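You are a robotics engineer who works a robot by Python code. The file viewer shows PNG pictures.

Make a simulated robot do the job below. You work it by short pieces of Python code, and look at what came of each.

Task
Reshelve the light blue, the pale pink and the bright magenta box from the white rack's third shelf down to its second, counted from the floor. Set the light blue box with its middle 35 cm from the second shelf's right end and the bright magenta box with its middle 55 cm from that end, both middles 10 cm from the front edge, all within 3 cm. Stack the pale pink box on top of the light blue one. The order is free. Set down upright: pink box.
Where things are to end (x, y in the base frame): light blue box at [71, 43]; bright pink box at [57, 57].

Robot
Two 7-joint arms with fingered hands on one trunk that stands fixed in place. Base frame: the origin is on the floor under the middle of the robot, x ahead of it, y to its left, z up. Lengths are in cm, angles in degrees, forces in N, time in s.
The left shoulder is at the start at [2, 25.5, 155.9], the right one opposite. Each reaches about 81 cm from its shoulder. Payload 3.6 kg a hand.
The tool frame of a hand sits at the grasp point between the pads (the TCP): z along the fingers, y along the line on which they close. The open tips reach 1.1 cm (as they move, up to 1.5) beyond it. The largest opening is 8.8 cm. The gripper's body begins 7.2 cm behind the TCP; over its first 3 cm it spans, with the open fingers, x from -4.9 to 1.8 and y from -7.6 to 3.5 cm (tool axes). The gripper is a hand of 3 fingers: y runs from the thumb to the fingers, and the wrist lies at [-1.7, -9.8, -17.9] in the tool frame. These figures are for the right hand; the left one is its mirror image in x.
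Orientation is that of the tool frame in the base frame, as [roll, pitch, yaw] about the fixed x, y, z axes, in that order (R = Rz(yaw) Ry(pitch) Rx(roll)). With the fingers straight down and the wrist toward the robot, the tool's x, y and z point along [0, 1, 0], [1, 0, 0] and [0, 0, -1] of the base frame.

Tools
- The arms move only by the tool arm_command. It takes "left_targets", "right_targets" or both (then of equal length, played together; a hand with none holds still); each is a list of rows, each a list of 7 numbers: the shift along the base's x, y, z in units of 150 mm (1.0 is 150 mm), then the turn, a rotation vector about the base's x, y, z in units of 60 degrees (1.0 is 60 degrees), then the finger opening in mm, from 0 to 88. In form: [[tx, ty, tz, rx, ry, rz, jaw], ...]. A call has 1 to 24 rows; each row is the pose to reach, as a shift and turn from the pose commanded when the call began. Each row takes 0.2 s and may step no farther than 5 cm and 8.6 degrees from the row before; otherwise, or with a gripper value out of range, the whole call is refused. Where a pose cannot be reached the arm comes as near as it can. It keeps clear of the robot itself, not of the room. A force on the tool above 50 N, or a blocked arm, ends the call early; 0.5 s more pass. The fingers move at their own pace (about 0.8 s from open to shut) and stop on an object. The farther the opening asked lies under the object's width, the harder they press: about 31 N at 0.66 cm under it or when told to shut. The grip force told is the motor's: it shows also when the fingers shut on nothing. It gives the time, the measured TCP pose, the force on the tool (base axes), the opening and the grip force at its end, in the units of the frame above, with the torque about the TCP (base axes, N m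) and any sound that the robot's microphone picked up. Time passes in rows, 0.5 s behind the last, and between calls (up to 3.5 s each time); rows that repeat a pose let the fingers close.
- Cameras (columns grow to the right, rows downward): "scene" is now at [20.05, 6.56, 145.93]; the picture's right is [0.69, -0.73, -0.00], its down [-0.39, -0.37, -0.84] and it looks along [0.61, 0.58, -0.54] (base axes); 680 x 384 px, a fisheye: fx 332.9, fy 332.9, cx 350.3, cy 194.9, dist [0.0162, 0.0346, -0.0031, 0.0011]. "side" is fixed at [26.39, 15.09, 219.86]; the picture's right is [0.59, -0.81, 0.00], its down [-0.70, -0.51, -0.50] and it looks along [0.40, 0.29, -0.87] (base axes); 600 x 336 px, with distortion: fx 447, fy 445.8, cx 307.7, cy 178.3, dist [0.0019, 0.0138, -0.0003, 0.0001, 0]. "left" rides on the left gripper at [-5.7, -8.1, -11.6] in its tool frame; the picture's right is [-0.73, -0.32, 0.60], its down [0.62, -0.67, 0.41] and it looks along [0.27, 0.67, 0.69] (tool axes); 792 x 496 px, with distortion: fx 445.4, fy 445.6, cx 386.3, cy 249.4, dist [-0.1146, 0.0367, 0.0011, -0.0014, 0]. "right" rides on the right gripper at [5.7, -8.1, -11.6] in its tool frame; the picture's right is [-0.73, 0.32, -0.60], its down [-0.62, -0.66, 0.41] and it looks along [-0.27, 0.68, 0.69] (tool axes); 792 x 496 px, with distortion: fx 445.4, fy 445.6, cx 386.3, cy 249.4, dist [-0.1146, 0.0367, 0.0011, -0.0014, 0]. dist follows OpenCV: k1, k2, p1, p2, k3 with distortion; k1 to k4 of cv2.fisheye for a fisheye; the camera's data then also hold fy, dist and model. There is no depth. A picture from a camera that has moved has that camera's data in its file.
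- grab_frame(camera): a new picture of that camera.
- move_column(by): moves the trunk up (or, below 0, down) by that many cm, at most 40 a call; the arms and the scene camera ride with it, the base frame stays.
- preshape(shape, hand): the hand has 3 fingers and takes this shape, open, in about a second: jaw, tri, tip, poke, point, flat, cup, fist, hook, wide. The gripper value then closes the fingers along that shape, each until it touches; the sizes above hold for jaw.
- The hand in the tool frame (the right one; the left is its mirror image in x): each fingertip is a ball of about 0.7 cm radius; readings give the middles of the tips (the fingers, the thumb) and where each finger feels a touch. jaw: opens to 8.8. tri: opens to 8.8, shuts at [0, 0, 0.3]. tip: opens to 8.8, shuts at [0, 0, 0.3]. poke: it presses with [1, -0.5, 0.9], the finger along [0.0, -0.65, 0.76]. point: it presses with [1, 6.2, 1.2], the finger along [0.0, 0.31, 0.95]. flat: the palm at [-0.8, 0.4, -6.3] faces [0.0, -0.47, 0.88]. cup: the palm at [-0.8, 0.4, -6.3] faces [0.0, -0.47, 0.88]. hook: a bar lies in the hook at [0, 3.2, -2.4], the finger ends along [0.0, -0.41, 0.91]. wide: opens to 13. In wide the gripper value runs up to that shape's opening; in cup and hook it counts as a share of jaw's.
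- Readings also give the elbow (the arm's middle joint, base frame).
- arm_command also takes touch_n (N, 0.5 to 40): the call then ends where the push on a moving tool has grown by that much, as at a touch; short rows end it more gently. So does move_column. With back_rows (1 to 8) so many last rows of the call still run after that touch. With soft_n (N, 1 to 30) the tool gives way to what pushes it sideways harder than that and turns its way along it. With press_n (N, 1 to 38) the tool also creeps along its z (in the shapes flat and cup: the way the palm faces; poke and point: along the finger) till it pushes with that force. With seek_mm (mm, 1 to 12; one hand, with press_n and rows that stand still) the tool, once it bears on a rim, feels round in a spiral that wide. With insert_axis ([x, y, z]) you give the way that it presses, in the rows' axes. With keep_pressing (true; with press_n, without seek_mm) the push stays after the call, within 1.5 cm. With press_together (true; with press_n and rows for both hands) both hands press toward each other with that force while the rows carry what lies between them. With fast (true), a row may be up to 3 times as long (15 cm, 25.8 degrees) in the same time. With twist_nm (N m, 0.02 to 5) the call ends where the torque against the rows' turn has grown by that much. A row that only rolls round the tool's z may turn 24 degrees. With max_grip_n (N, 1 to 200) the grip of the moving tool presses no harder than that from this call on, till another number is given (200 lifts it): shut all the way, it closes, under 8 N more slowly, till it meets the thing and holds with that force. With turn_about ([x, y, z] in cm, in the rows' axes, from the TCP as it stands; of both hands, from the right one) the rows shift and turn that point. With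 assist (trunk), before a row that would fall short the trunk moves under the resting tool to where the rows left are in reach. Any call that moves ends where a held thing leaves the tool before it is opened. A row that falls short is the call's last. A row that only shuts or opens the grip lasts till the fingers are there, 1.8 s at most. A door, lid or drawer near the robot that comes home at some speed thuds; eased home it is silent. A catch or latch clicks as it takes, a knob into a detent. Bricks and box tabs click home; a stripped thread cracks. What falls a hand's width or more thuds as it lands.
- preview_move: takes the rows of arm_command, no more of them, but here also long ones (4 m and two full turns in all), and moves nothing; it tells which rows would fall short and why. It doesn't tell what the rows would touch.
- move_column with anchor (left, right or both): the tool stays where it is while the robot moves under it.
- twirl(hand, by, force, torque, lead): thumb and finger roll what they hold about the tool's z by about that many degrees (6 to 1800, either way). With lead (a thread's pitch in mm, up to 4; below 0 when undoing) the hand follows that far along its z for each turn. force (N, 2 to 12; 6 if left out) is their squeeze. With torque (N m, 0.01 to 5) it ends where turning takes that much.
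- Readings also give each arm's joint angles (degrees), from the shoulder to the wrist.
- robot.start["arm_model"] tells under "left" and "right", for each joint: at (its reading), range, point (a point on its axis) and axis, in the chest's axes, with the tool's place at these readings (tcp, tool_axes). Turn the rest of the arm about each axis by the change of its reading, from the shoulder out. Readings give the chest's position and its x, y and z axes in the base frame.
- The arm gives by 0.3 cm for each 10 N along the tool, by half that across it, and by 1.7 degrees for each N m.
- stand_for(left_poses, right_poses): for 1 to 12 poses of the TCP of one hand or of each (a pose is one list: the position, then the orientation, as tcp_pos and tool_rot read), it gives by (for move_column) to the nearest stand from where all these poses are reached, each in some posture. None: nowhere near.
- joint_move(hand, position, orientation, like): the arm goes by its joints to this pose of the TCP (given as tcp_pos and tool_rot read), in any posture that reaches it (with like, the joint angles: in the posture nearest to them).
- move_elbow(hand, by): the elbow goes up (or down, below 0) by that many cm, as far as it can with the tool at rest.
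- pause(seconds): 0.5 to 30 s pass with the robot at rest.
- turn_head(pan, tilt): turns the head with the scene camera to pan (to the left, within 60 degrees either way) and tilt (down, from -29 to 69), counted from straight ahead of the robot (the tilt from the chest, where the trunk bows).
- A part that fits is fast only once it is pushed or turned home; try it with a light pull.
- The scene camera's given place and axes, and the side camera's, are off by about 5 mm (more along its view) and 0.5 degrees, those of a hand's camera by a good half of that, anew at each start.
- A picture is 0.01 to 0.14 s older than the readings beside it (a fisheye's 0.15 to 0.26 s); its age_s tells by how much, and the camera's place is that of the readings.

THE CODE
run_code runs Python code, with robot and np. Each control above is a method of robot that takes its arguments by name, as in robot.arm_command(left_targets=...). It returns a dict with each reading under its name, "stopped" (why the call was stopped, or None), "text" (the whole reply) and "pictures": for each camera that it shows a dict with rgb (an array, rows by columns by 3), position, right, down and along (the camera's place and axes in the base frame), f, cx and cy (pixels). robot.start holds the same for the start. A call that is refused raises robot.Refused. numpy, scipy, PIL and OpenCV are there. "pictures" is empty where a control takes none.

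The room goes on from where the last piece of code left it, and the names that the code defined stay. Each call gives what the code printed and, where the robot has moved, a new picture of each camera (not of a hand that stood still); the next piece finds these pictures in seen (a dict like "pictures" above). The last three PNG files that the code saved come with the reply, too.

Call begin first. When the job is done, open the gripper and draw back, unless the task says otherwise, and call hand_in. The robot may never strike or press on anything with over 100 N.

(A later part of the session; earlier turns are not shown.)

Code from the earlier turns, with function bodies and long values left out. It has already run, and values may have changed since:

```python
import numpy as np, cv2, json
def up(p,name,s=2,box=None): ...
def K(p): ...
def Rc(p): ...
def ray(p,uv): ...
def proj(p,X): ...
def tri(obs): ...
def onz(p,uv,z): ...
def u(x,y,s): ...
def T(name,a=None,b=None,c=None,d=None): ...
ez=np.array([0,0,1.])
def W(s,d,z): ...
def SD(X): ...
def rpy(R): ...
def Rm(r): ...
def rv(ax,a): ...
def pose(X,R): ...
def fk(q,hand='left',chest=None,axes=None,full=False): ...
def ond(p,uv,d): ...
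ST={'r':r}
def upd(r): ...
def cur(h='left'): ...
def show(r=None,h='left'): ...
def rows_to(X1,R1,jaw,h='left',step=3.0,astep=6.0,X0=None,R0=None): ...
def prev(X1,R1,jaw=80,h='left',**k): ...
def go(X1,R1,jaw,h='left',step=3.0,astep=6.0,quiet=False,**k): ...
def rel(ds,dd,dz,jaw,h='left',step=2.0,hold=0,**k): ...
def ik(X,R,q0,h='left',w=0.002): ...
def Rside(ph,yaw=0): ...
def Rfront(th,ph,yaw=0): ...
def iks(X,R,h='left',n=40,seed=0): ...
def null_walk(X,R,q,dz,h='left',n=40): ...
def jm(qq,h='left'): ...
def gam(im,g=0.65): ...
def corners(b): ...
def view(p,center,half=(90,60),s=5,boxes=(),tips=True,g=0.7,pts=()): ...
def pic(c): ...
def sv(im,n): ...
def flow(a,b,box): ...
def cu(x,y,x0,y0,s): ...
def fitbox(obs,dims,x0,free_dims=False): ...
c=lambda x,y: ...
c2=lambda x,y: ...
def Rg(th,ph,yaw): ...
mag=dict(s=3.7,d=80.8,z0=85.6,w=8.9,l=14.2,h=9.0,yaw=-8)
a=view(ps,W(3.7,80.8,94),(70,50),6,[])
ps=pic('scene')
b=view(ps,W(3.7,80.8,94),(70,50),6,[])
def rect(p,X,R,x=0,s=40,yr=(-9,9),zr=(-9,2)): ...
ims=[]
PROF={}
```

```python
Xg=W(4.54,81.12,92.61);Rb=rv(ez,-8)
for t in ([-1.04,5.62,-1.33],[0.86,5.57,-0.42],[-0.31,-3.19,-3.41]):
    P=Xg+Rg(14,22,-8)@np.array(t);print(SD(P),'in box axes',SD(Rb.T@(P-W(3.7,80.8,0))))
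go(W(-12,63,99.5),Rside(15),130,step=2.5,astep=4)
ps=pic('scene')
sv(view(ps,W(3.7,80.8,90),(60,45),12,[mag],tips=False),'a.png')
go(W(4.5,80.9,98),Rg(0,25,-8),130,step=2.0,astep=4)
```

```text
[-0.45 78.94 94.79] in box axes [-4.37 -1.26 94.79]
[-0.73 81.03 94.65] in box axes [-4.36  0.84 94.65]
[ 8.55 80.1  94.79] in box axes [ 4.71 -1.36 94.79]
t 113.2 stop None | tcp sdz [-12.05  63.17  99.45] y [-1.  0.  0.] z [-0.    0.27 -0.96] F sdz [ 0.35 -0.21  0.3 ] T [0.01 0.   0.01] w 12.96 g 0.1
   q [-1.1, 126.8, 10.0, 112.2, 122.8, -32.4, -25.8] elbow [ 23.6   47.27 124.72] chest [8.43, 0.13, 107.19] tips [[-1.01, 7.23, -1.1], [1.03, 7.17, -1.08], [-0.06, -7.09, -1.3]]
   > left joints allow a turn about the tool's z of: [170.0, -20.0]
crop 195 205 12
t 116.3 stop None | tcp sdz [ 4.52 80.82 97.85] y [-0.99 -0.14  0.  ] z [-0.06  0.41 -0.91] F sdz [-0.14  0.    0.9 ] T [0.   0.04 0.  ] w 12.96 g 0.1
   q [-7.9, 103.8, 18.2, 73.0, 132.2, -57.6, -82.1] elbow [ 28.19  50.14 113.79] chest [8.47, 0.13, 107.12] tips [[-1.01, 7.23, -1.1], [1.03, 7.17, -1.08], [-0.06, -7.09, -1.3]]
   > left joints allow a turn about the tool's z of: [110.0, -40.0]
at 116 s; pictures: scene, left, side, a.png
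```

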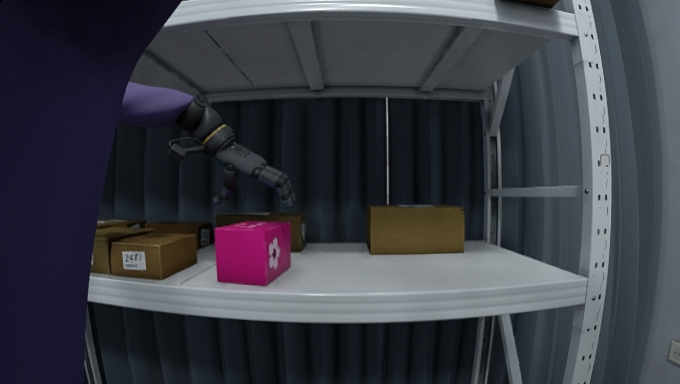

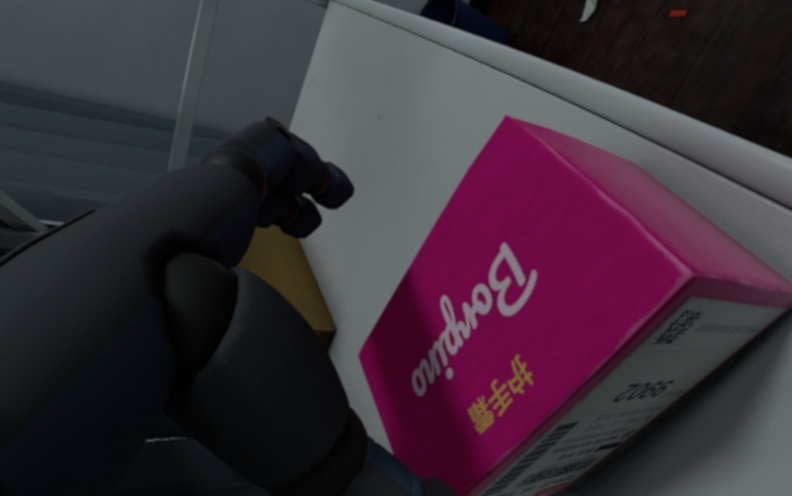

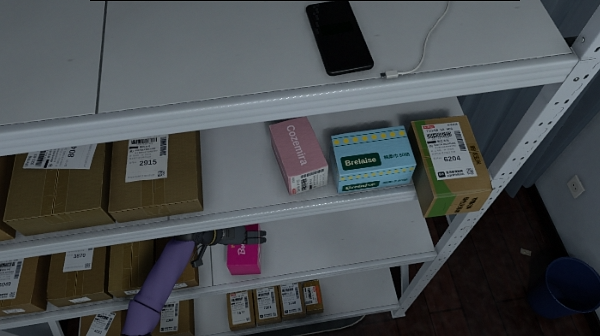

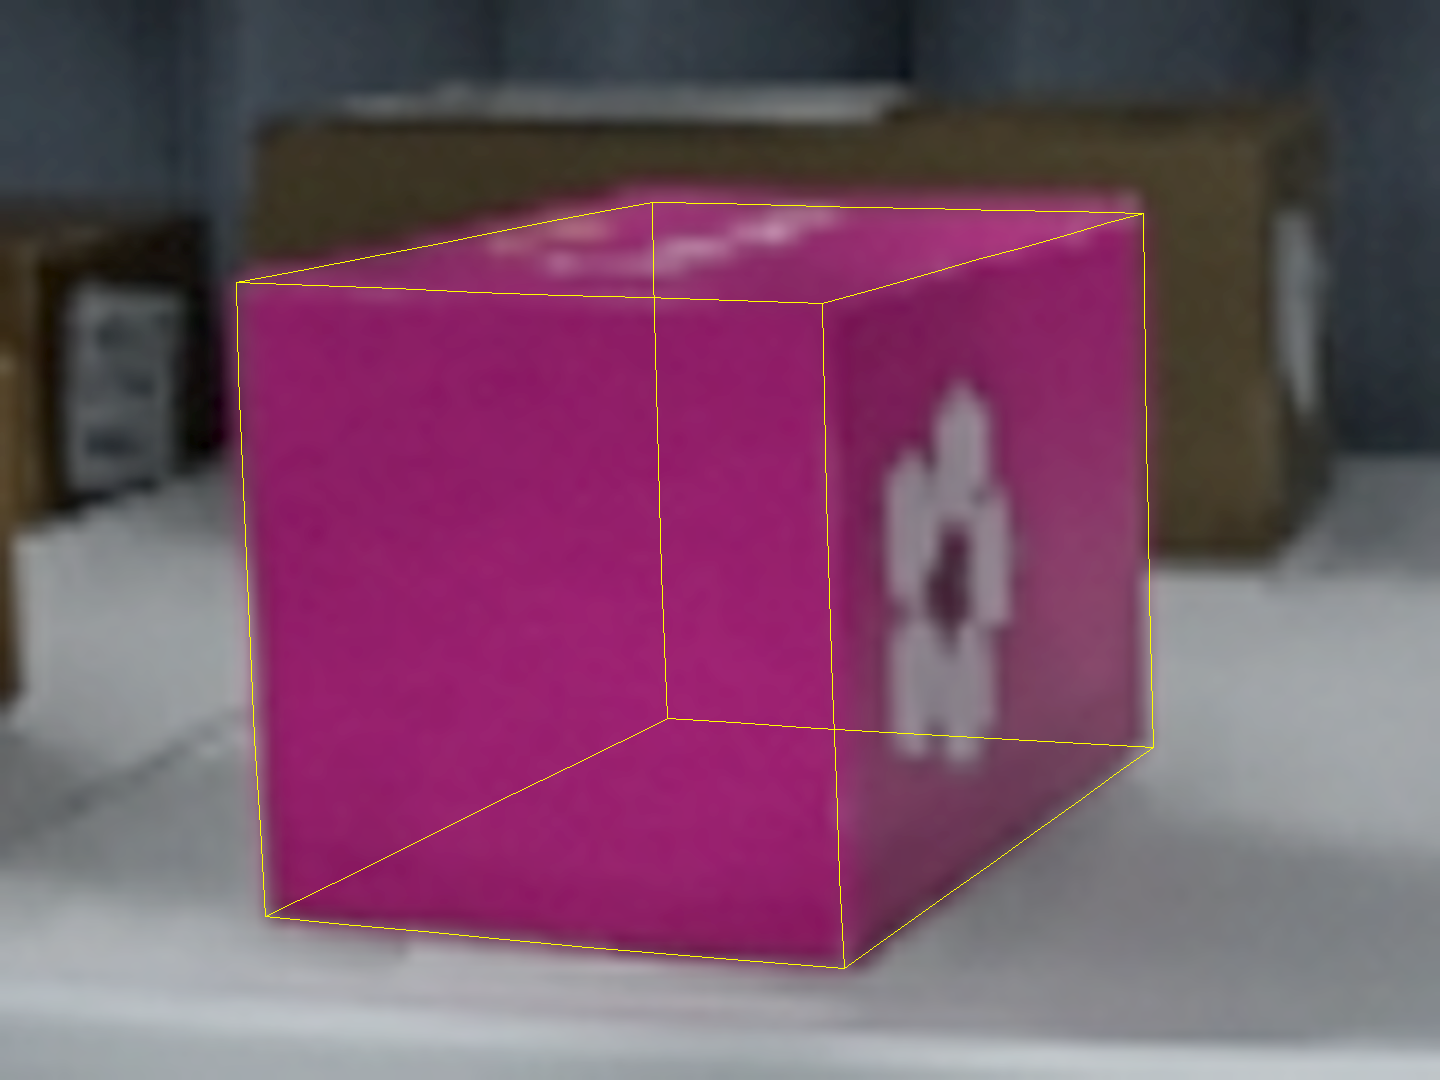

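```python
go(W(4.95,80.9,96.0),Rg(0,25,-8),130,step=1,quiet=True)
r=go(W(5.0,80.9,92.3),Rg(0,25,-8),130,step=0.7,touch_n=2.5)
if r['stopped'] is None:
    rel(0,0,0,40,hold=1,max_grip_n=5)
ps=pic('scene');sv(view(ps,W(3.7,80.8,94),(70,50),9,[]),'a.png')
```

```text
t 118.9 stop None | tcp sdz [ 5.04 81.08 92.57] y [-0.99 -0.14  0.  ] z [-0.06  0.42 -0.91] F sdz [-0.57  0.42 -0.2 ] T [0.01 0.03 0.03] w 12.96 g 0.1
   q [-12.5, 99.8, 17.8, 74.5, 131.6, -52.2, -86.0] elbow [ 29.06  50.47 111.19] chest [8.47, 0.12, 107.12] tips [[-1.01, 7.23, -1.1], [1.03, 7.17, -1.08], [-0.06, -7.09, -1.3]]
   > left_touch: [[-1.05, 6.03, -3.06], -, -]
   > left joints allow a turn about the tool's z of: [110.0, -160.0]
t 120.2 stop None | tcp sdz [ 5.28 81.17 92.31] y [-0.99 -0.14  0.  ] z [-0.06  0.42 -0.91] F sdz [-0.28 -0.28  0.2 ] T [ 0.03 -0.03  0.04] w 11.73 g 4.7
   q [-12.7, 99.8, 17.8, 74.3, 131.8, -52.1, -86.2] elbow [ 29.06  50.47 111.19] chest [8.47, 0.1, 107.12] tips [[-0.94, 6.52, -0.53], [1.03, 6.49, -0.41], [-0.15, -6.42, -0.52]]
   > left_touch: [[-1.0, 5.37, -3.09], -, -]
   > left joints allow a turn about the tool's z of: [110.0, -160.0]
crop 185 178 9
at 120 s; pictures: scene, left, side, a.png
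```

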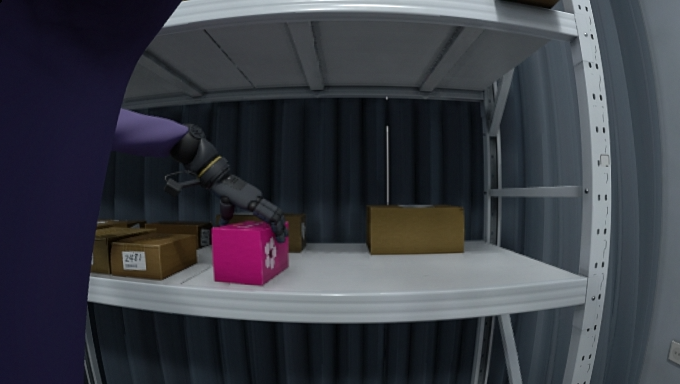

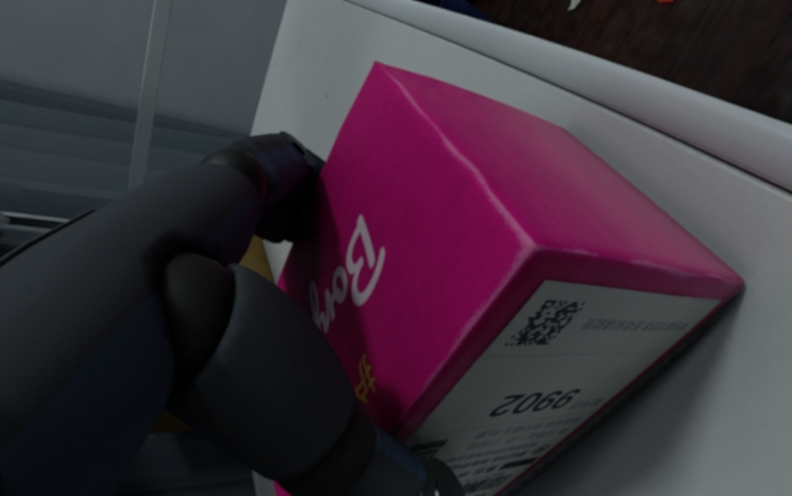

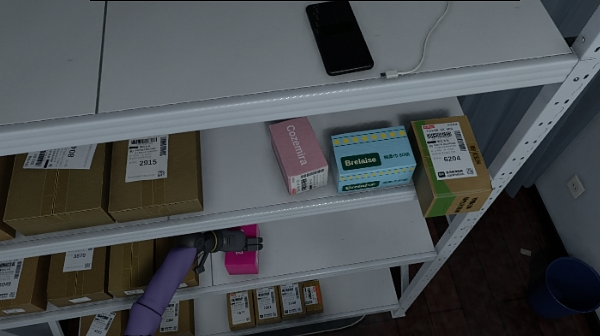

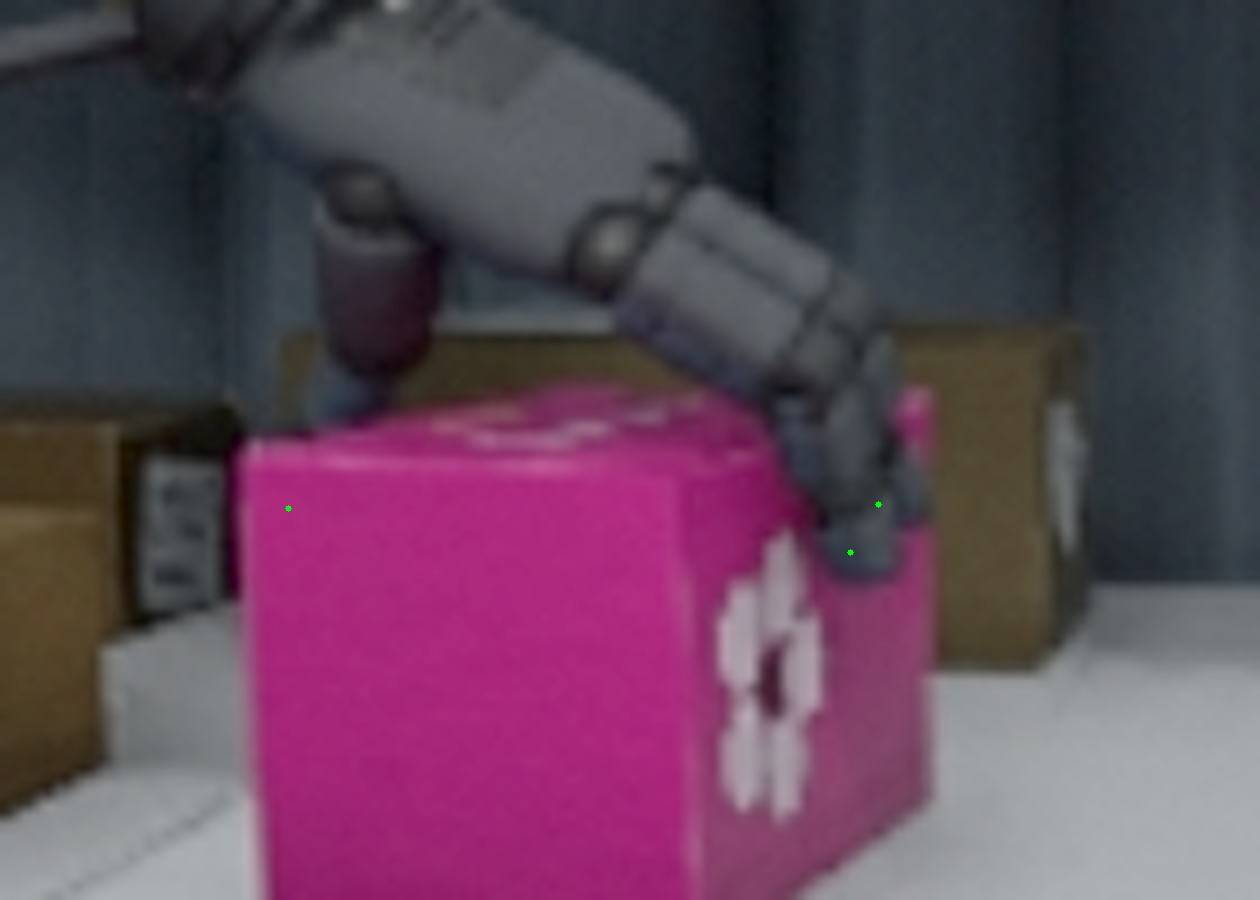

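```python
for i in range(3):
    r=upd(robot.pause(seconds=1));print(r['left_touch'] if 'left_touch' in r else None,r['left_fingertips'],r['left_width'],r['left_finger_force'],SD(r['left_mean force']))
```

```text
[[-1.03, 5.52, -3.03], [0.91, 5.51, -2.13], [-0.19, -3.65, -2.57]] [[-0.99, 6.42, -0.41], [0.95, 6.47, -0.41], [0.08, -5.36, -0.08]] 10.18 4.6 [1.34 0.8  3.03]
[[-1.01, 5.41, -3.04], [0.87, 5.39, -2.05], [-0.34, -3.69, -2.6]] [[-1.05, 6.3, -0.38], [0.98, 6.27, -0.36], [0.01, -5.46, -0.02]] 10.18 5.1 [0.66 1.58 2.8 ]
[[-0.99, 5.37, -2.97], [0.91, 5.4, -2.18], [-0.21, -3.69, -2.63]] [[-1.05, 6.3, -0.38], [0.98, 6.27, -0.36], [0.01, -5.46, -0.02]] 10.19 5.2 [-0.21  1.17  2.91]
at 123 s; pictures: scene, side
```

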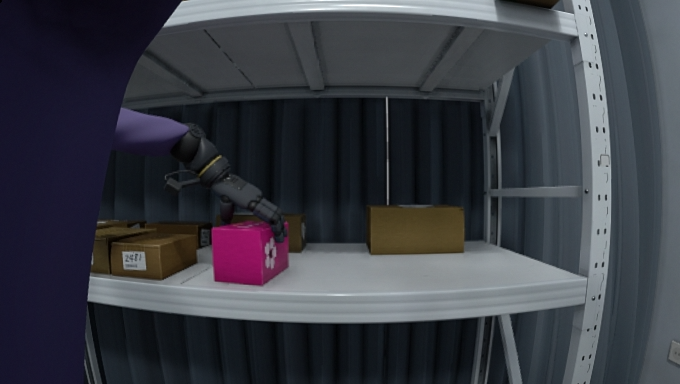

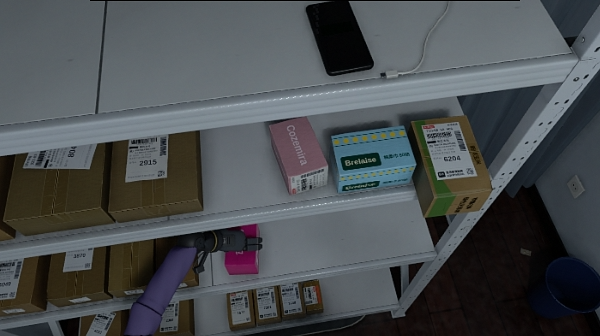

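```python
def tl(r): print('   touch',r.get('left_touch'),'tips',r['left_fingertips'],'w',r['left_width'],'g',r['left_finger_force'],'F',SD(r.get('left_mean force',r['left_contact_force'])),'z',r['left_tcp_pos'][2],r['stopped'])
def step(ds,dd,dz,jaw,n=1,hold=1,**k):
    dX=W(ds,dd,dz)
    rows=[[float(v) for v in list(dX*(i/n)/15)+[0,0,0,jaw]] for i in range(1,n+1)];rows+=[rows[-1]]*hold
    r=upd(robot.arm_command(left_targets=rows,**k));tl(r);return r
step(0,0,0.5,40,2,2)
step(0,0,0.5,40,2,2)
tl(upd(robot.pause(seconds=2)))
ps=pic('scene');sv(view(ps,W(3.7,80.8,92),(70,50),9,[]),'a.png')
```

```text
touch [[-0.89, 5.32, -2.79], [0.94, 5.24, -1.93], [-0.27, -3.81, -2.08]] tips [[-1.01, 6.22, -0.29], [1.06, 6.24, -0.3], [-0.04, -5.3, 0.0]] w 10.04 g 4.8 F [ 0.4  -0.11 -1.39] z 92.93 None
   touch [[-1.03, 5.15, -2.49], [0.93, 5.22, -1.71], [-0.15, -3.9, -1.4]] tips [[-1.0, 5.92, -0.32], [0.98, 5.98, -0.33], [0.04, -5.13, 0.05]] w 9.97 g 5.1 F [ 0.01  0.45 -1.17] z 93.53 None
   touch [[-1.06, 5.18, -2.54], [0.86, 5.18, -1.67], [-0.26, -3.89, -1.38]] tips [[-1.0, 5.92, -0.32], [0.98, 5.98, -0.33], [0.04, -5.13, 0.05]] w 10.0 g 4.7 F [-0.27  0.44 -1.12] z 93.52 None
crop 185 189 9
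at 128 s; pictures: scene, left, side, a.png
```

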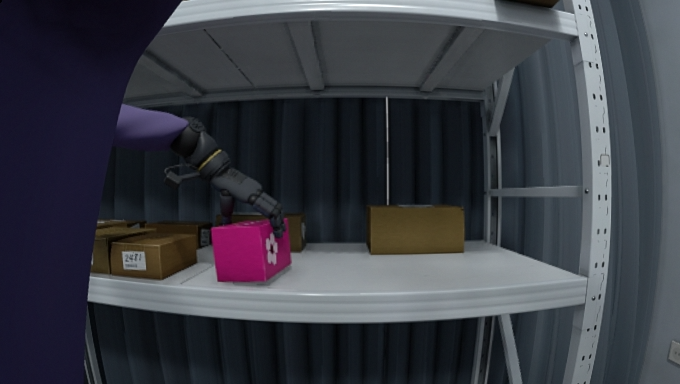

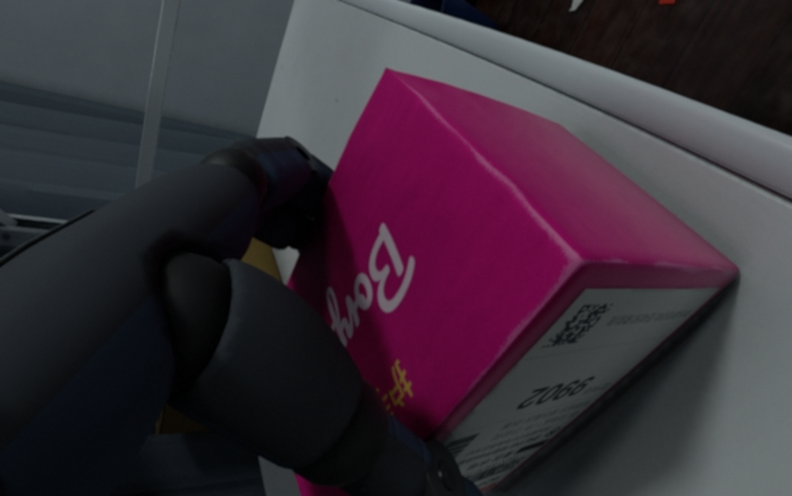

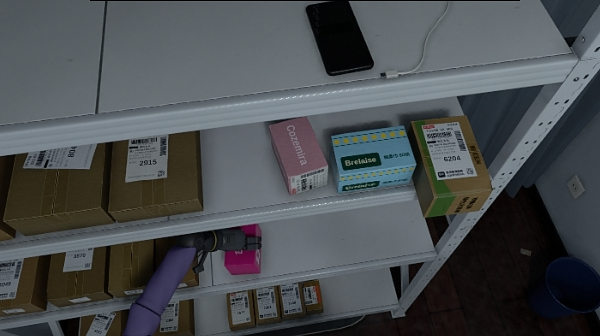

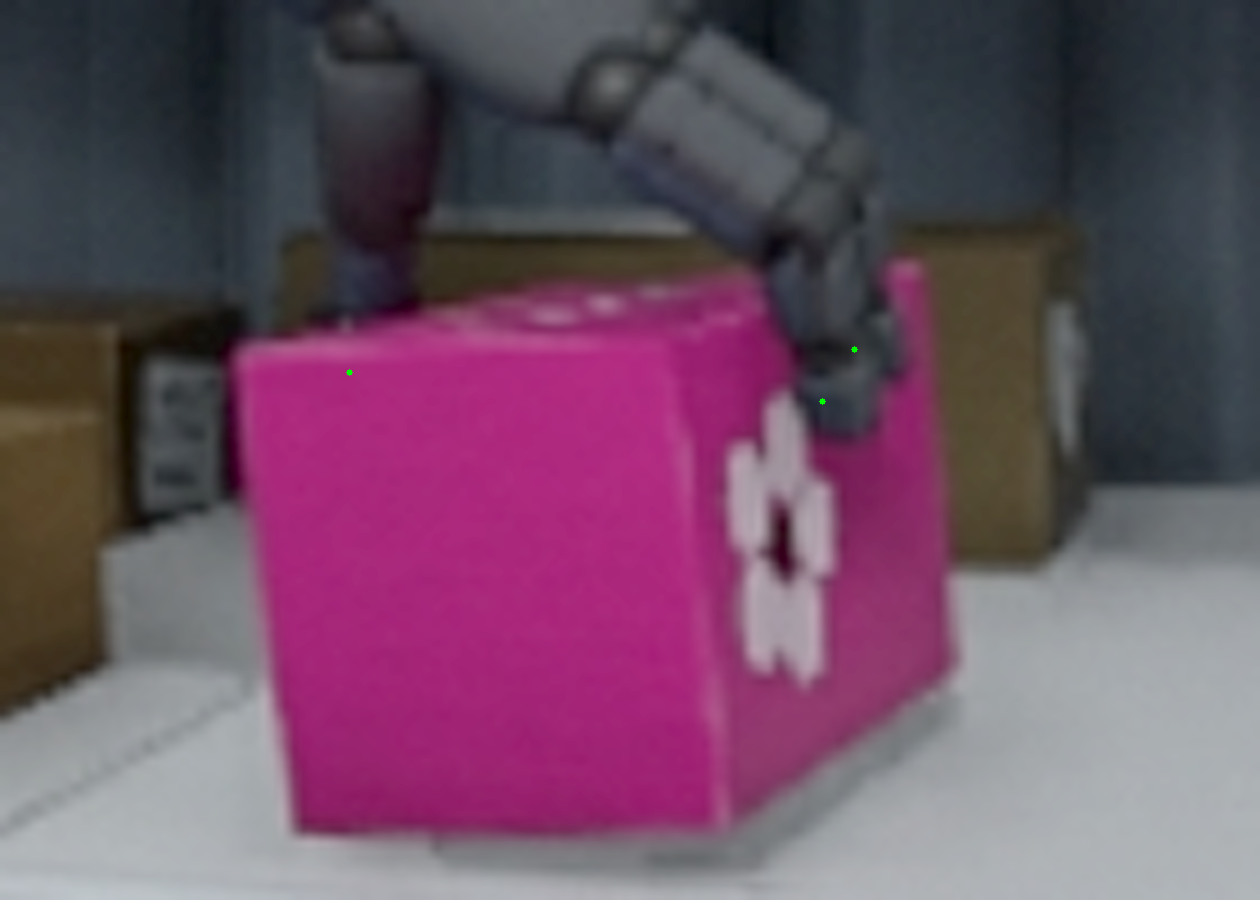

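```python
step(0,0,-0.7,40,2,1)
step(0,0,0,130,1,2,max_grip_n=18)
show()
for j in (120,110,100,90,80,70):
    print(j);step(0,0,0,j,1,2)
```

```text
touch [[-1.04, 5.29, -2.7], [0.9, 5.27, -1.78], [-0.23, -3.77, -1.76]] tips [[-0.94, 6.1, -0.24], [1.04, 6.06, -0.21], [0.01, -5.16, 0.06]] w 10.06 g 5.6 F [-1.84 -0.57  4.7 ] z 93.08 None
   touch None tips [[-0.99, 7.16, -1.12], [0.97, 7.18, -1.09], [0.01, -7.1, -1.32]] w 12.96 g 0.2 F [-0.09 -0.15  0.33] z 93.26 None
t 131.8 stop None | tcp sdz [ 4.96 81.14 93.26] y [-0.99 -0.14 -0.  ] z [-0.06  0.42 -0.91] F sdz [-0.14 -0.14  0.4 ] T [ 0.01 -0.01  0.01] w 12.96 g 0.2
   q [-11.6, 100.4, 17.8, 74.7, 130.9, -52.7, -84.7] elbow [ 28.72  50.52 111.78] chest [8.48, 0.13, 107.24] tips [[-0.99, 7.16, -1.12], [0.97, 7.18, -1.09], [0.01, -7.1, -1.32]]
   > left joints allow a turn about the tool's z of: [110.0, -160.0]
120
   touch None tips [[-0.99, 6.87, -0.69], [1.0, 6.79, -0.68], [0.03, -6.74, -0.91]] w 12.04 g 0.1 F [-0.01 -0.09  0.09] z 93.27 None
110
   touch None tips [[-0.91, 6.29, -0.33], [1.01, 6.32, -0.33], [-0.05, -6.2, -0.6]] w 11.0 g 0.0 F [-0.29  0.11  0.01] z 93.26 None
100
   touch [[-0.86, 4.64, -1.67], [0.88, 4.87, -1.2], None] tips [[-1.01, 5.54, 0.08], [0.98, 5.49, 0.08], [0.05, -5.52, -0.21]] w 9.9 g 0.1 F [-0.88 -0.04  1.08] z 93.25 None
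90
   touch [[-0.91, 4.83, -1.46], [0.92, 4.79, -1.16], [-0.15, -4.29, -1.67]] tips [[-1.05, 5.36, 0.09], [1.03, 5.44, 0.13], [0.05, -4.96, -0.01]] w 9.79 g 17.8 F [ 0.1  -0.17  0.3 ] z 93.28 None
80
   touch [[-0.98, 4.9, -1.61], [0.92, 4.91, -1.2], [-0.21, -4.14, -1.67]] tips [[-1.05, 5.36, 0.09], [1.03, 5.44, 0.13], [-0.06, -4.93, 0.04]] w 9.65 g 18.0 F [ 0.97 -0.01  0.3 ] z 93.29 None
70
   touch [[-1.04, 5.09, -1.7], [0.97, 5.05, -1.25], [-0.14, -4.03, -1.69]] tips [[-1.05, 5.63, 0.09], [1.02, 5.53, 0.02], [-0.06, -4.93, 0.04]] w 8.64 g 18.1 F [1.44 0.03 0.98] z 93.29 None
at 140 s; pictures: scene, left, side
```

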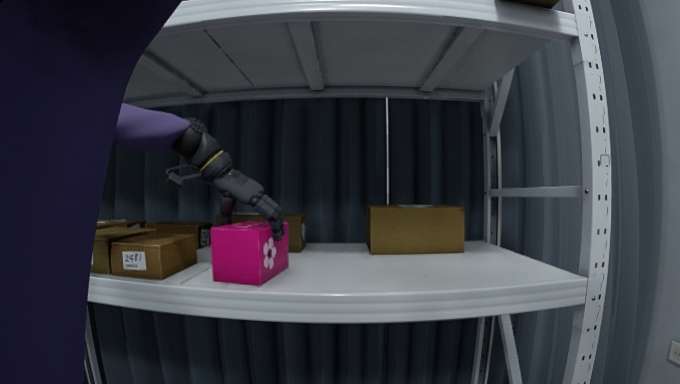

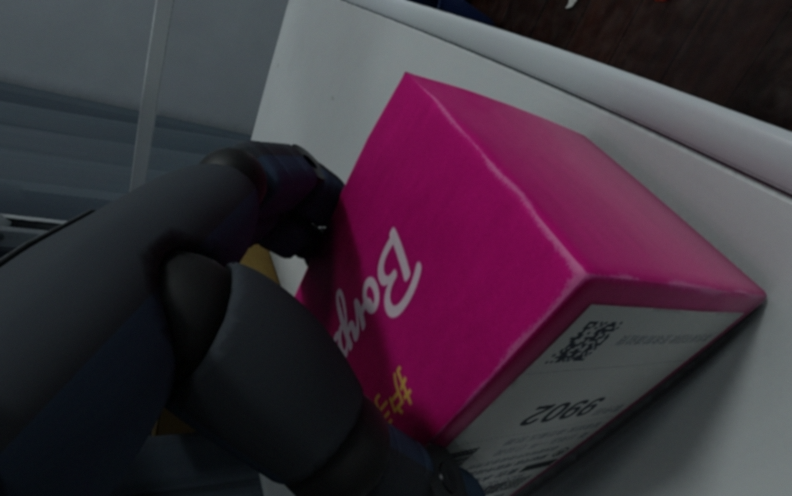

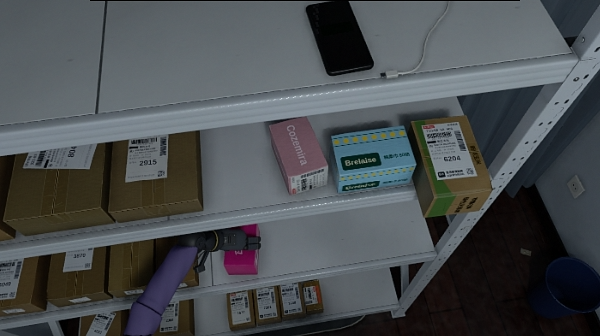

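```python
tl(upd(robot.pause(seconds=2)))
for j in (50,20,0):
    print(j);step(0,0,0,j,1,3)
tl(upd(robot.pause(seconds=3)))
```

```text
touch [[-1.0, 4.98, -1.72], [0.9, 5.04, -1.22], [-0.24, -4.11, -1.68]] tips [[-1.05, 5.63, 0.09], [1.02, 5.53, 0.02], [-0.06, -4.93, 0.04]] w 8.63 g 17.9 F [1.19 0.41 0.92] z 93.3 None
50
   touch [[-1.0, 5.01, -1.72], [0.91, 5.01, -1.26], [-0.2, -4.11, -1.73]] tips [[-0.9, 5.48, 0.14], [0.94, 5.5, 0.09], [-0.04, -5.01, 0.06]] w 8.62 g 18.2 F [-0.23 -0.3   0.91] z 93.3 None
20
   touch [[-0.96, 4.97, -1.71], [0.92, 4.98, -1.16], [-0.2, -4.08, -1.69]] tips [[-0.9, 5.48, 0.14], [0.94, 5.5, 0.09], [-0.04, -5.01, 0.06]] w 8.62 g 17.9 F [-1.85 -1.1   2.29] z 93.3 None
0
   touch [[-1.0, 4.95, -1.67], [0.92, 4.95, -1.18], [-0.23, -4.05, -1.71]] tips [[-0.9, 5.48, 0.14], [0.94, 5.5, 0.09], [-0.04, -5.01, 0.06]] w 8.62 g 17.9 F [-1.73 -1.17  2.4 ] z 93.29 None
   touch [[-1.03, 5.11, -1.7], [0.86, 5.05, -1.19], [-0.24, -4.17, -1.71]] tips [[-0.9, 5.48, 0.14], [0.94, 5.5, 0.09], [-0.04, -5.01, 0.06]] w 8.59 g 17.7 F [-1.81 -1.    2.58] z 93.3 None
at 148 s; pictures: scene, side
```

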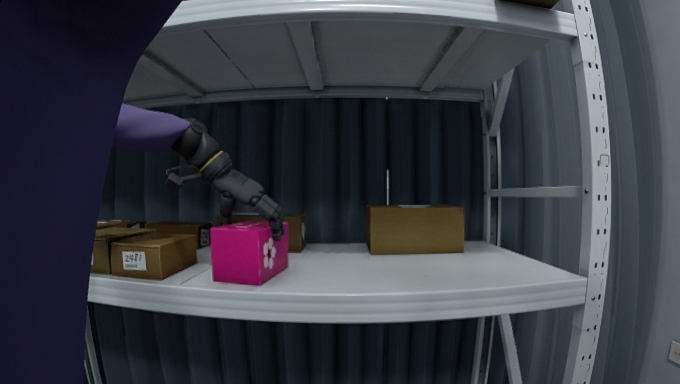

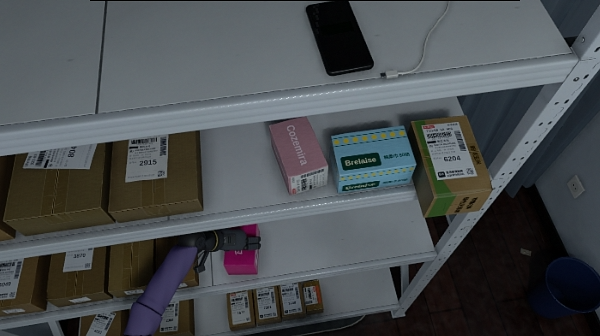

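```python
pl0=pic('left');MB=[(560,310,630,375),(370,230,425,320)]
step(0,0,0.5,0,2,2)
step(0,0,0.6,0,2,2)
for i in range(3):
    tl(upd(robot.pause(seconds=2)));pl=pic('left');print([flow(pl0,pl,b) for b in MB])
ps=pic('scene');sv(view(ps,W(3.7,80.8,92),(70,50),9,[]),'a.png')
```

```text
touch [[-1.0, 4.92, -1.66], [0.86, 5.04, -1.22], [-0.26, -4.14, -1.68]] tips [[-0.9, 5.48, 0.14], [0.94, 5.5, 0.09], [-0.17, -4.97, 0.1]] w 8.59 g 18.2 F [-2.01 -0.47  1.85] z 93.27 None
   touch [[-1.03, 4.85, -1.61], [0.86, 4.83, -1.2], [-0.31, -4.23, -1.59]] tips [[-0.9, 5.48, 0.14], [0.94, 5.5, 0.09], [-0.17, -4.97, 0.1]] w 8.59 g 17.6 F [-0.12 -0.23 -2.58] z 93.69 None
   touch [[-0.96, 4.94, -1.67], [0.86, 4.93, -1.15], [-0.17, -4.13, -1.57]] tips [[-0.9, 5.48, 0.14], [0.94, 5.5, 0.09], [-0.04, -5.03, 0.1]] w 8.59 g 17.9 F [ 0.01  0.04 -3.15] z 93.7 None
[(1, 0, 0.99), (1, 0, 1.0)]
   touch [[-0.95, 4.88, -1.64], [0.98, 4.98, -1.2], [-0.2, -4.19, -1.64]] tips [[-0.9, 5.48, 0.14], [0.94, 5.5, 0.09], [-0.04, -5.03, 0.1]] w 8.59 g 17.6 F [ 0.04 -0.04 -2.93] z 93.69 None
[(1, 0, 0.99), (1, 0, 1.0)]
   touch [[-0.94, 4.94, -1.6], [0.89, 4.85, -1.21], [-0.23, -4.17, -1.7]] tips [[-0.9, 5.48, 0.14], [0.94, 5.5, 0.09], [-0.04, -5.03, 0.1]] w 8.59 g 17.6 F [-0.25  0.01 -3.05] z 93.69 None
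[(1, 0, 0.99), (1, 0, 1.0)]
crop 185 189 9
at 156 s; pictures: scene, left, side, a.png
```

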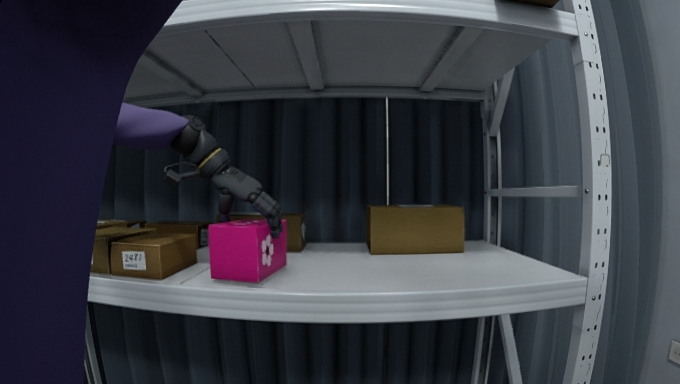

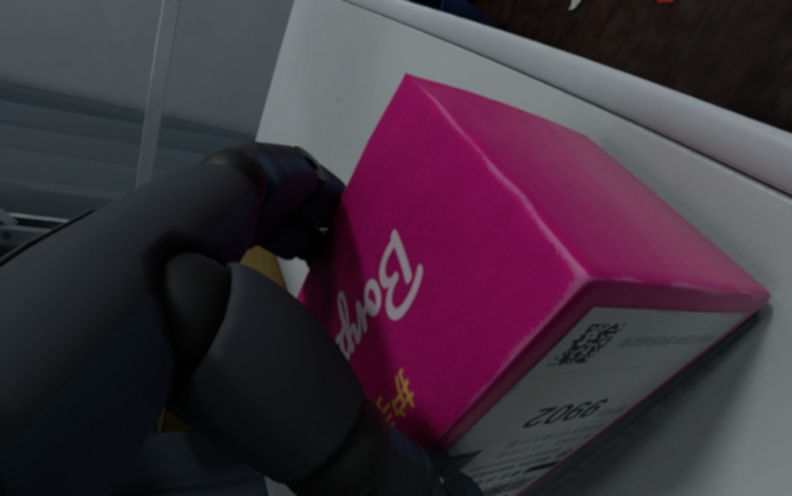

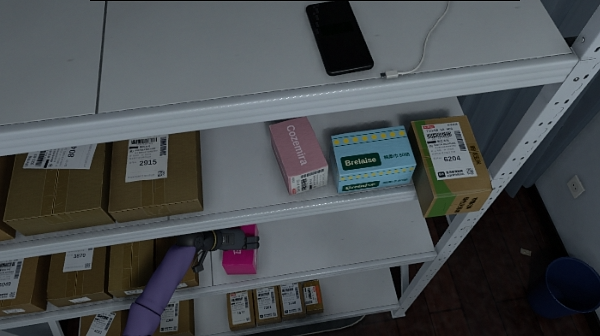

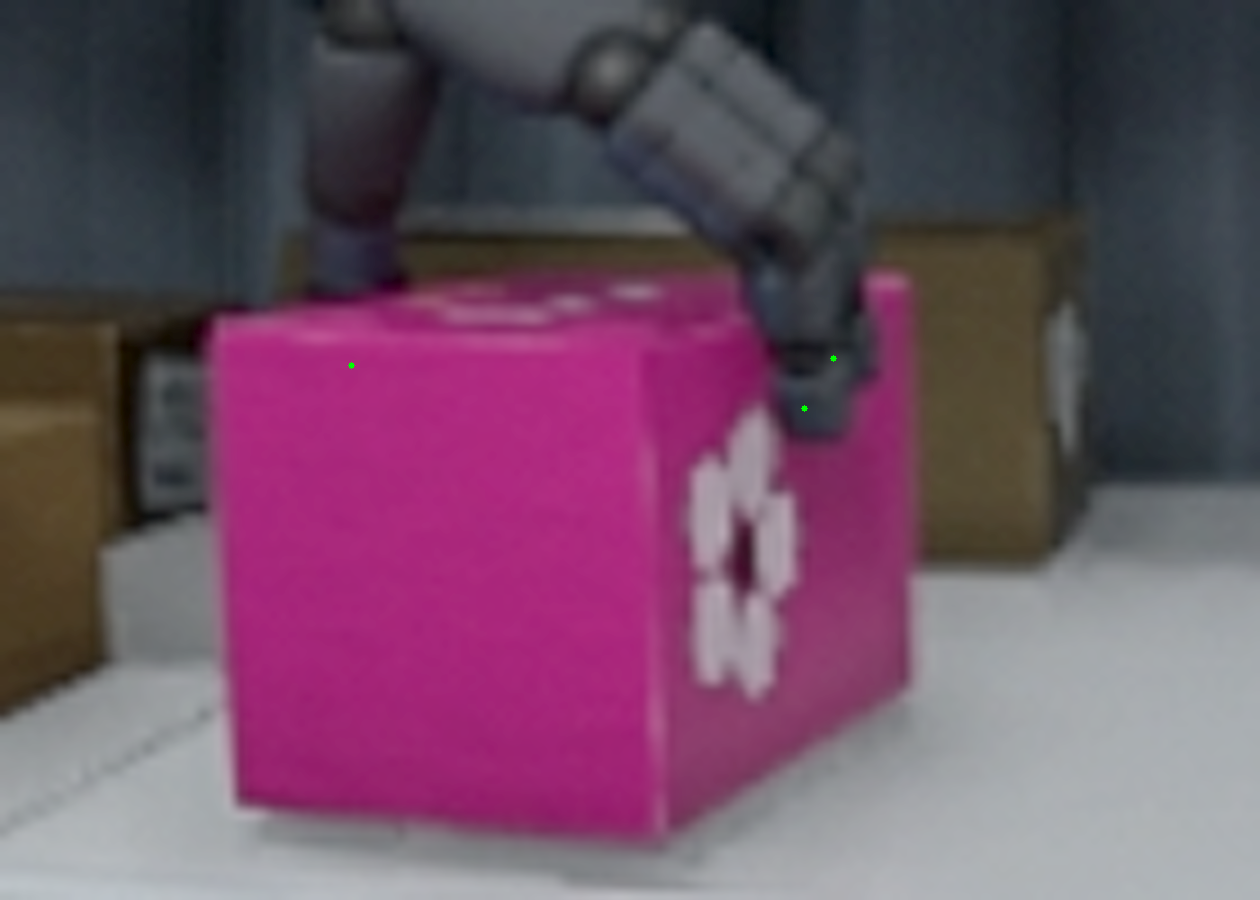

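```python
rel(0,0,0.4,0,step=0.4)
go(W(0.1,80.9,94.0),Rg(0,25,0),0,step=0.7,astep=1.5)
pl=pic('left');print([flow(pl0,pl,b) for b in MB])
go(W(0.1,80.9,93.65),Rg(0,25,0),0,step=0.3,quiet=True)
for g in (18,14,11,9,7,5.5):
    print(g);r=step(0,0,0,0,1,4,max_grip_n=g);pl=pic('left');fl=[flow(pl0,pl,b) for b in MB];print(fl)
    if abs(fl[0][0])>5 or r['stopped']: break
```

```text
t 156.9 stop None | tcp sdz [ 5.23 81.05 94.12] y [-0.99 -0.14 -0.  ] z [-0.05  0.42 -0.91] F sdz [-0.78 -0.07 -2.3 ] T [ 0.01 -0.01 -0.02] w 8.59 g 17.5
   q [-10.1, 100.3, 17.9, 74.2, 130.1, -54.4, -84.1] elbow [ 29.15  50.25 111.56] chest [8.5, 0.16, 107.23] tips [[-0.9, 5.48, 0.14], [0.94, 5.5, 0.09], [-0.04, -5.03, 0.1]]
   > left_touch: [[-0.99, 4.86, -1.58], [0.84, 4.96, -1.18], [-0.21, -4.22, -1.59]]
   > left joints allow a turn about the tool's z of: [110.0, -160.0]
t 159.0 stop None | tcp sdz [ 0.03 80.94 94.06] y [-1. -0.  0.] z [-0.01  0.43 -0.9 ] F sdz [ 0.57 -0.57 -3.4 ] T [-0.01  0.    0.01] w 8.59 g 18.2
   q [-14.7, 107.6, 16.2, 80.8, 128.5, -40.8, -68.6] elbow [ 26.78  50.83 114.48] chest [8.52, 0.14, 107.23] tips [[-0.9, 5.48, 0.14], [0.94, 5.5, 0.09], [-0.04, -5.03, 0.1]]
   > left_touch: [[-1.03, 4.89, -1.62], [1.01, 4.86, -1.22], [-0.22, -4.23, -1.58]]
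   > left joints allow a turn about the tool's z of: [120.0, -40.0]
[(1, 0, 0.99), (1, 1, 1.0)]
18
   touch [[-1.01, 4.93, -1.63], [0.87, 4.83, -1.18], [-0.2, -4.21, -1.61]] tips [[-0.9, 5.48, 0.14], [0.94, 5.5, 0.09], [-0.04, -5.03, 0.1]] w 8.59 g 18.4 F [ 0.19  0.18 -2.84] z 93.65 None
[(1, 0, 0.99), (1, 1, 1.0)]
14
   touch [[-1.0, 4.93, -1.58], [0.9, 4.94, -1.08], [-0.21, -4.18, -1.6]] tips [[-0.9, 5.48, 0.14], [0.94, 5.5, 0.09], [-0.02, -5.05, 0.12]] w 8.47 g 14.2 F [ 0.35 -0.01 -2.9 ] z 93.65 None
[(3, 2, 1.0), (2, 3, 0.99)]
11
   touch [[-1.0, 4.8, -1.46], [0.92, 4.85, -1.16], [-0.2, -4.3, -1.58]] tips [[-1.02, 5.42, 0.11], [0.99, 5.38, 0.12], [0.01, -4.99, 0.07]] w 9.57 g 10.9 F [ 0.1   0.2  -2.66] z 93.65 None
[(6, 3, 0.99), (3, 4, 0.99)]
at 163 s; pictures: scene, left, side
```

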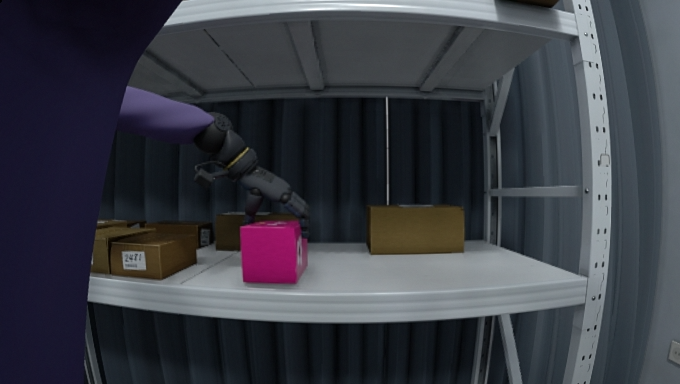

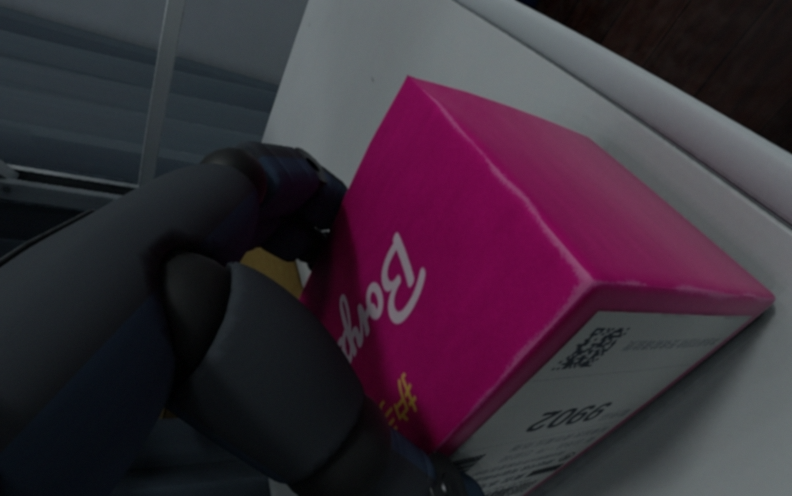

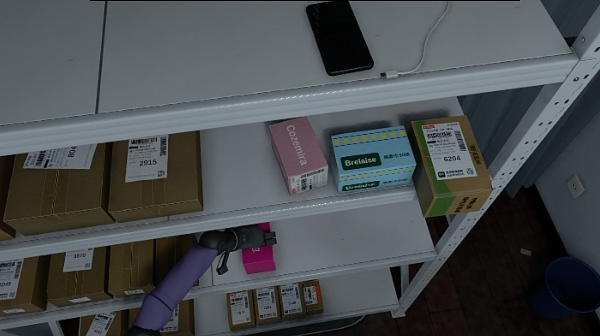

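```python
for g in (9,7.5,6,5,4,3):
    print(g);r=step(0,0,0,0,1,5,max_grip_n=g);pl=pic('left');fl=[flow(pl0,pl,b) for b in MB];print(fl)
    if r['left_mean force'][2]>-2.0 or r['stopped']: break
```

```text
9
   touch [[-1.03, 4.71, -1.45], [0.83, 4.59, -1.09], [-0.1, -4.48, -1.32]] tips [[-1.03, 5.3, 0.24], [0.99, 5.29, 0.19], [0.07, -5.17, -0.05]] w 9.57 g 9.3 F [-0.31 -0.1  -2.07] z 93.69 None
[(20, 9, 0.87), (12, 10, 0.93)]
7.5
   touch [[-0.97, 4.69, -1.4], [0.88, 4.68, -1.08], [-0.31, -4.41, -1.16]] tips [[-1.03, 5.3, 0.24], [0.99, 5.29, 0.19], [0.01, -5.27, 0.07]] w 8.5 g 7.4 F [ 0.79 -0.24 -1.22] z 93.66 None
[(20, 7, 0.86), (13, 8, 0.93)]
at 166 s; pictures: scene, left, side
```

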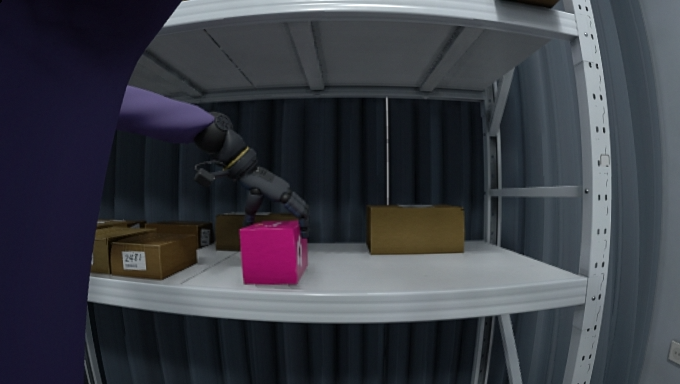

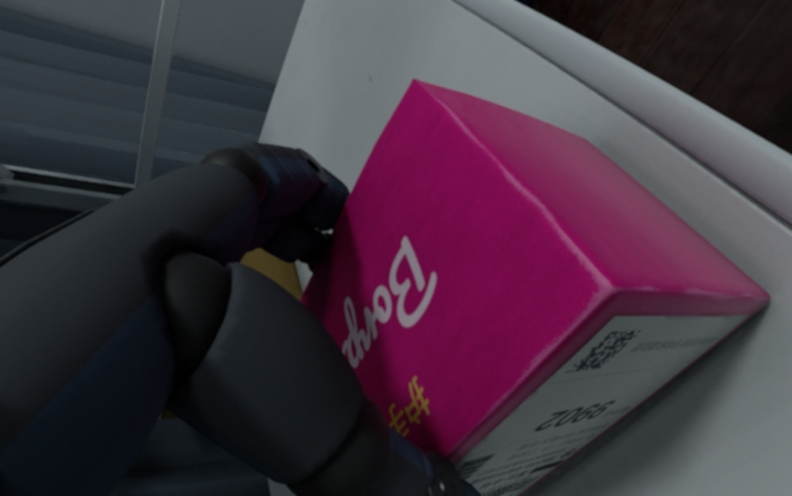

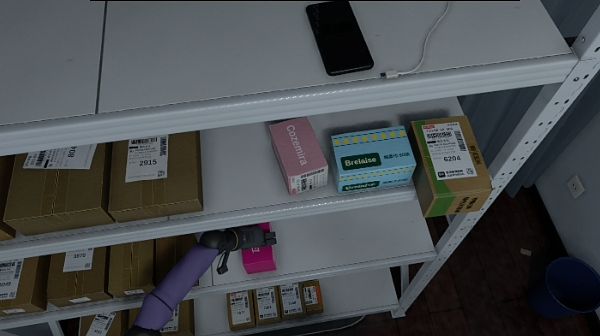

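```python
step(0,0,-0.45,0,2,2)
step(0,0,0,125,1,2,max_grip_n=18)
rel(0,0,6.5,125,step=1.3)
go(W(-14,64,101),Rside(20),125,step=2.5,astep=4)
ps=pic('scene');pd=pic('side')
mag=dict(s=-0.3,d=80.7,z0=85.65,w=9.0,l=14.2,h=9.05,yaw=0)
sv(view(ps,W(0,80.8,90),(60,45),11,[mag],tips=False),'a.png')
sv(view(pd,W(0,78,90),(60,45),9,[mag],tips=False),'b.png')
```

```text
touch [[-0.96, 4.69, -1.39], [0.91, 4.66, -1.14], [-0.2, -4.35, -1.31]] tips [[-1.01, 5.37, 0.25], [1.01, 5.38, 0.22], [0.2, -5.25, 0.02]] w 8.51 g 7.9 F [ 0.8  -1.12  3.65] z 93.49 None
   touch None tips [[-1.06, 6.96, -0.94], [1.01, 7.04, -0.83], [-0.12, -6.9, -1.11]] w 12.4 g 0.0 F [-0.04  0.01 -0.42] z 93.54 None
t 170.8 stop None | tcp sdz [ 0.2  81.05 99.82] y [-1.  0.  0.] z [-0.    0.42 -0.91] F sdz [-0.57  0.28  0.4 ] T [ 0.   -0.01 -0.02] w 12.4 g 0.1
   q [-10.8, 110.6, 18.5, 77.3, 129.2, -48.8, -66.6] elbow [ 26.49  50.7  116.34] chest [8.49, 0.12, 107.23] tips [[-1.06, 6.96, -0.94], [1.01, 7.04, -0.83], [-0.12, -6.9, -1.11]]
   > left joints allow a turn about the tool's z of: [110.0, -30.0]
t 173.0 stop None | tcp sdz [-13.84  63.67 100.69] y [-1. -0. -0.] z [ 0.    0.35 -0.94] F sdz [ 0.21  0.21 -0.5 ] T [-0.01 -0.01  0.03] w 12.4 g 0.0
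   q [-2.8, 132.6, 10.8, 111.4, 121.6, -28.3, -23.7] elbow [ 20.9   47.22 126.78] chest [8.53, 0.05, 107.13] tips [[-1.06, 6.96, -0.94], [1.01, 7.04, -0.83], [-0.12, -6.9, -1.11]]
   > left joints allow a turn about the tool's z of: [150.0, -10.0]
crop 215 205 11
crop 196 211 9
at 173 s; pictures: scene, left, side, a.png, b.png
```

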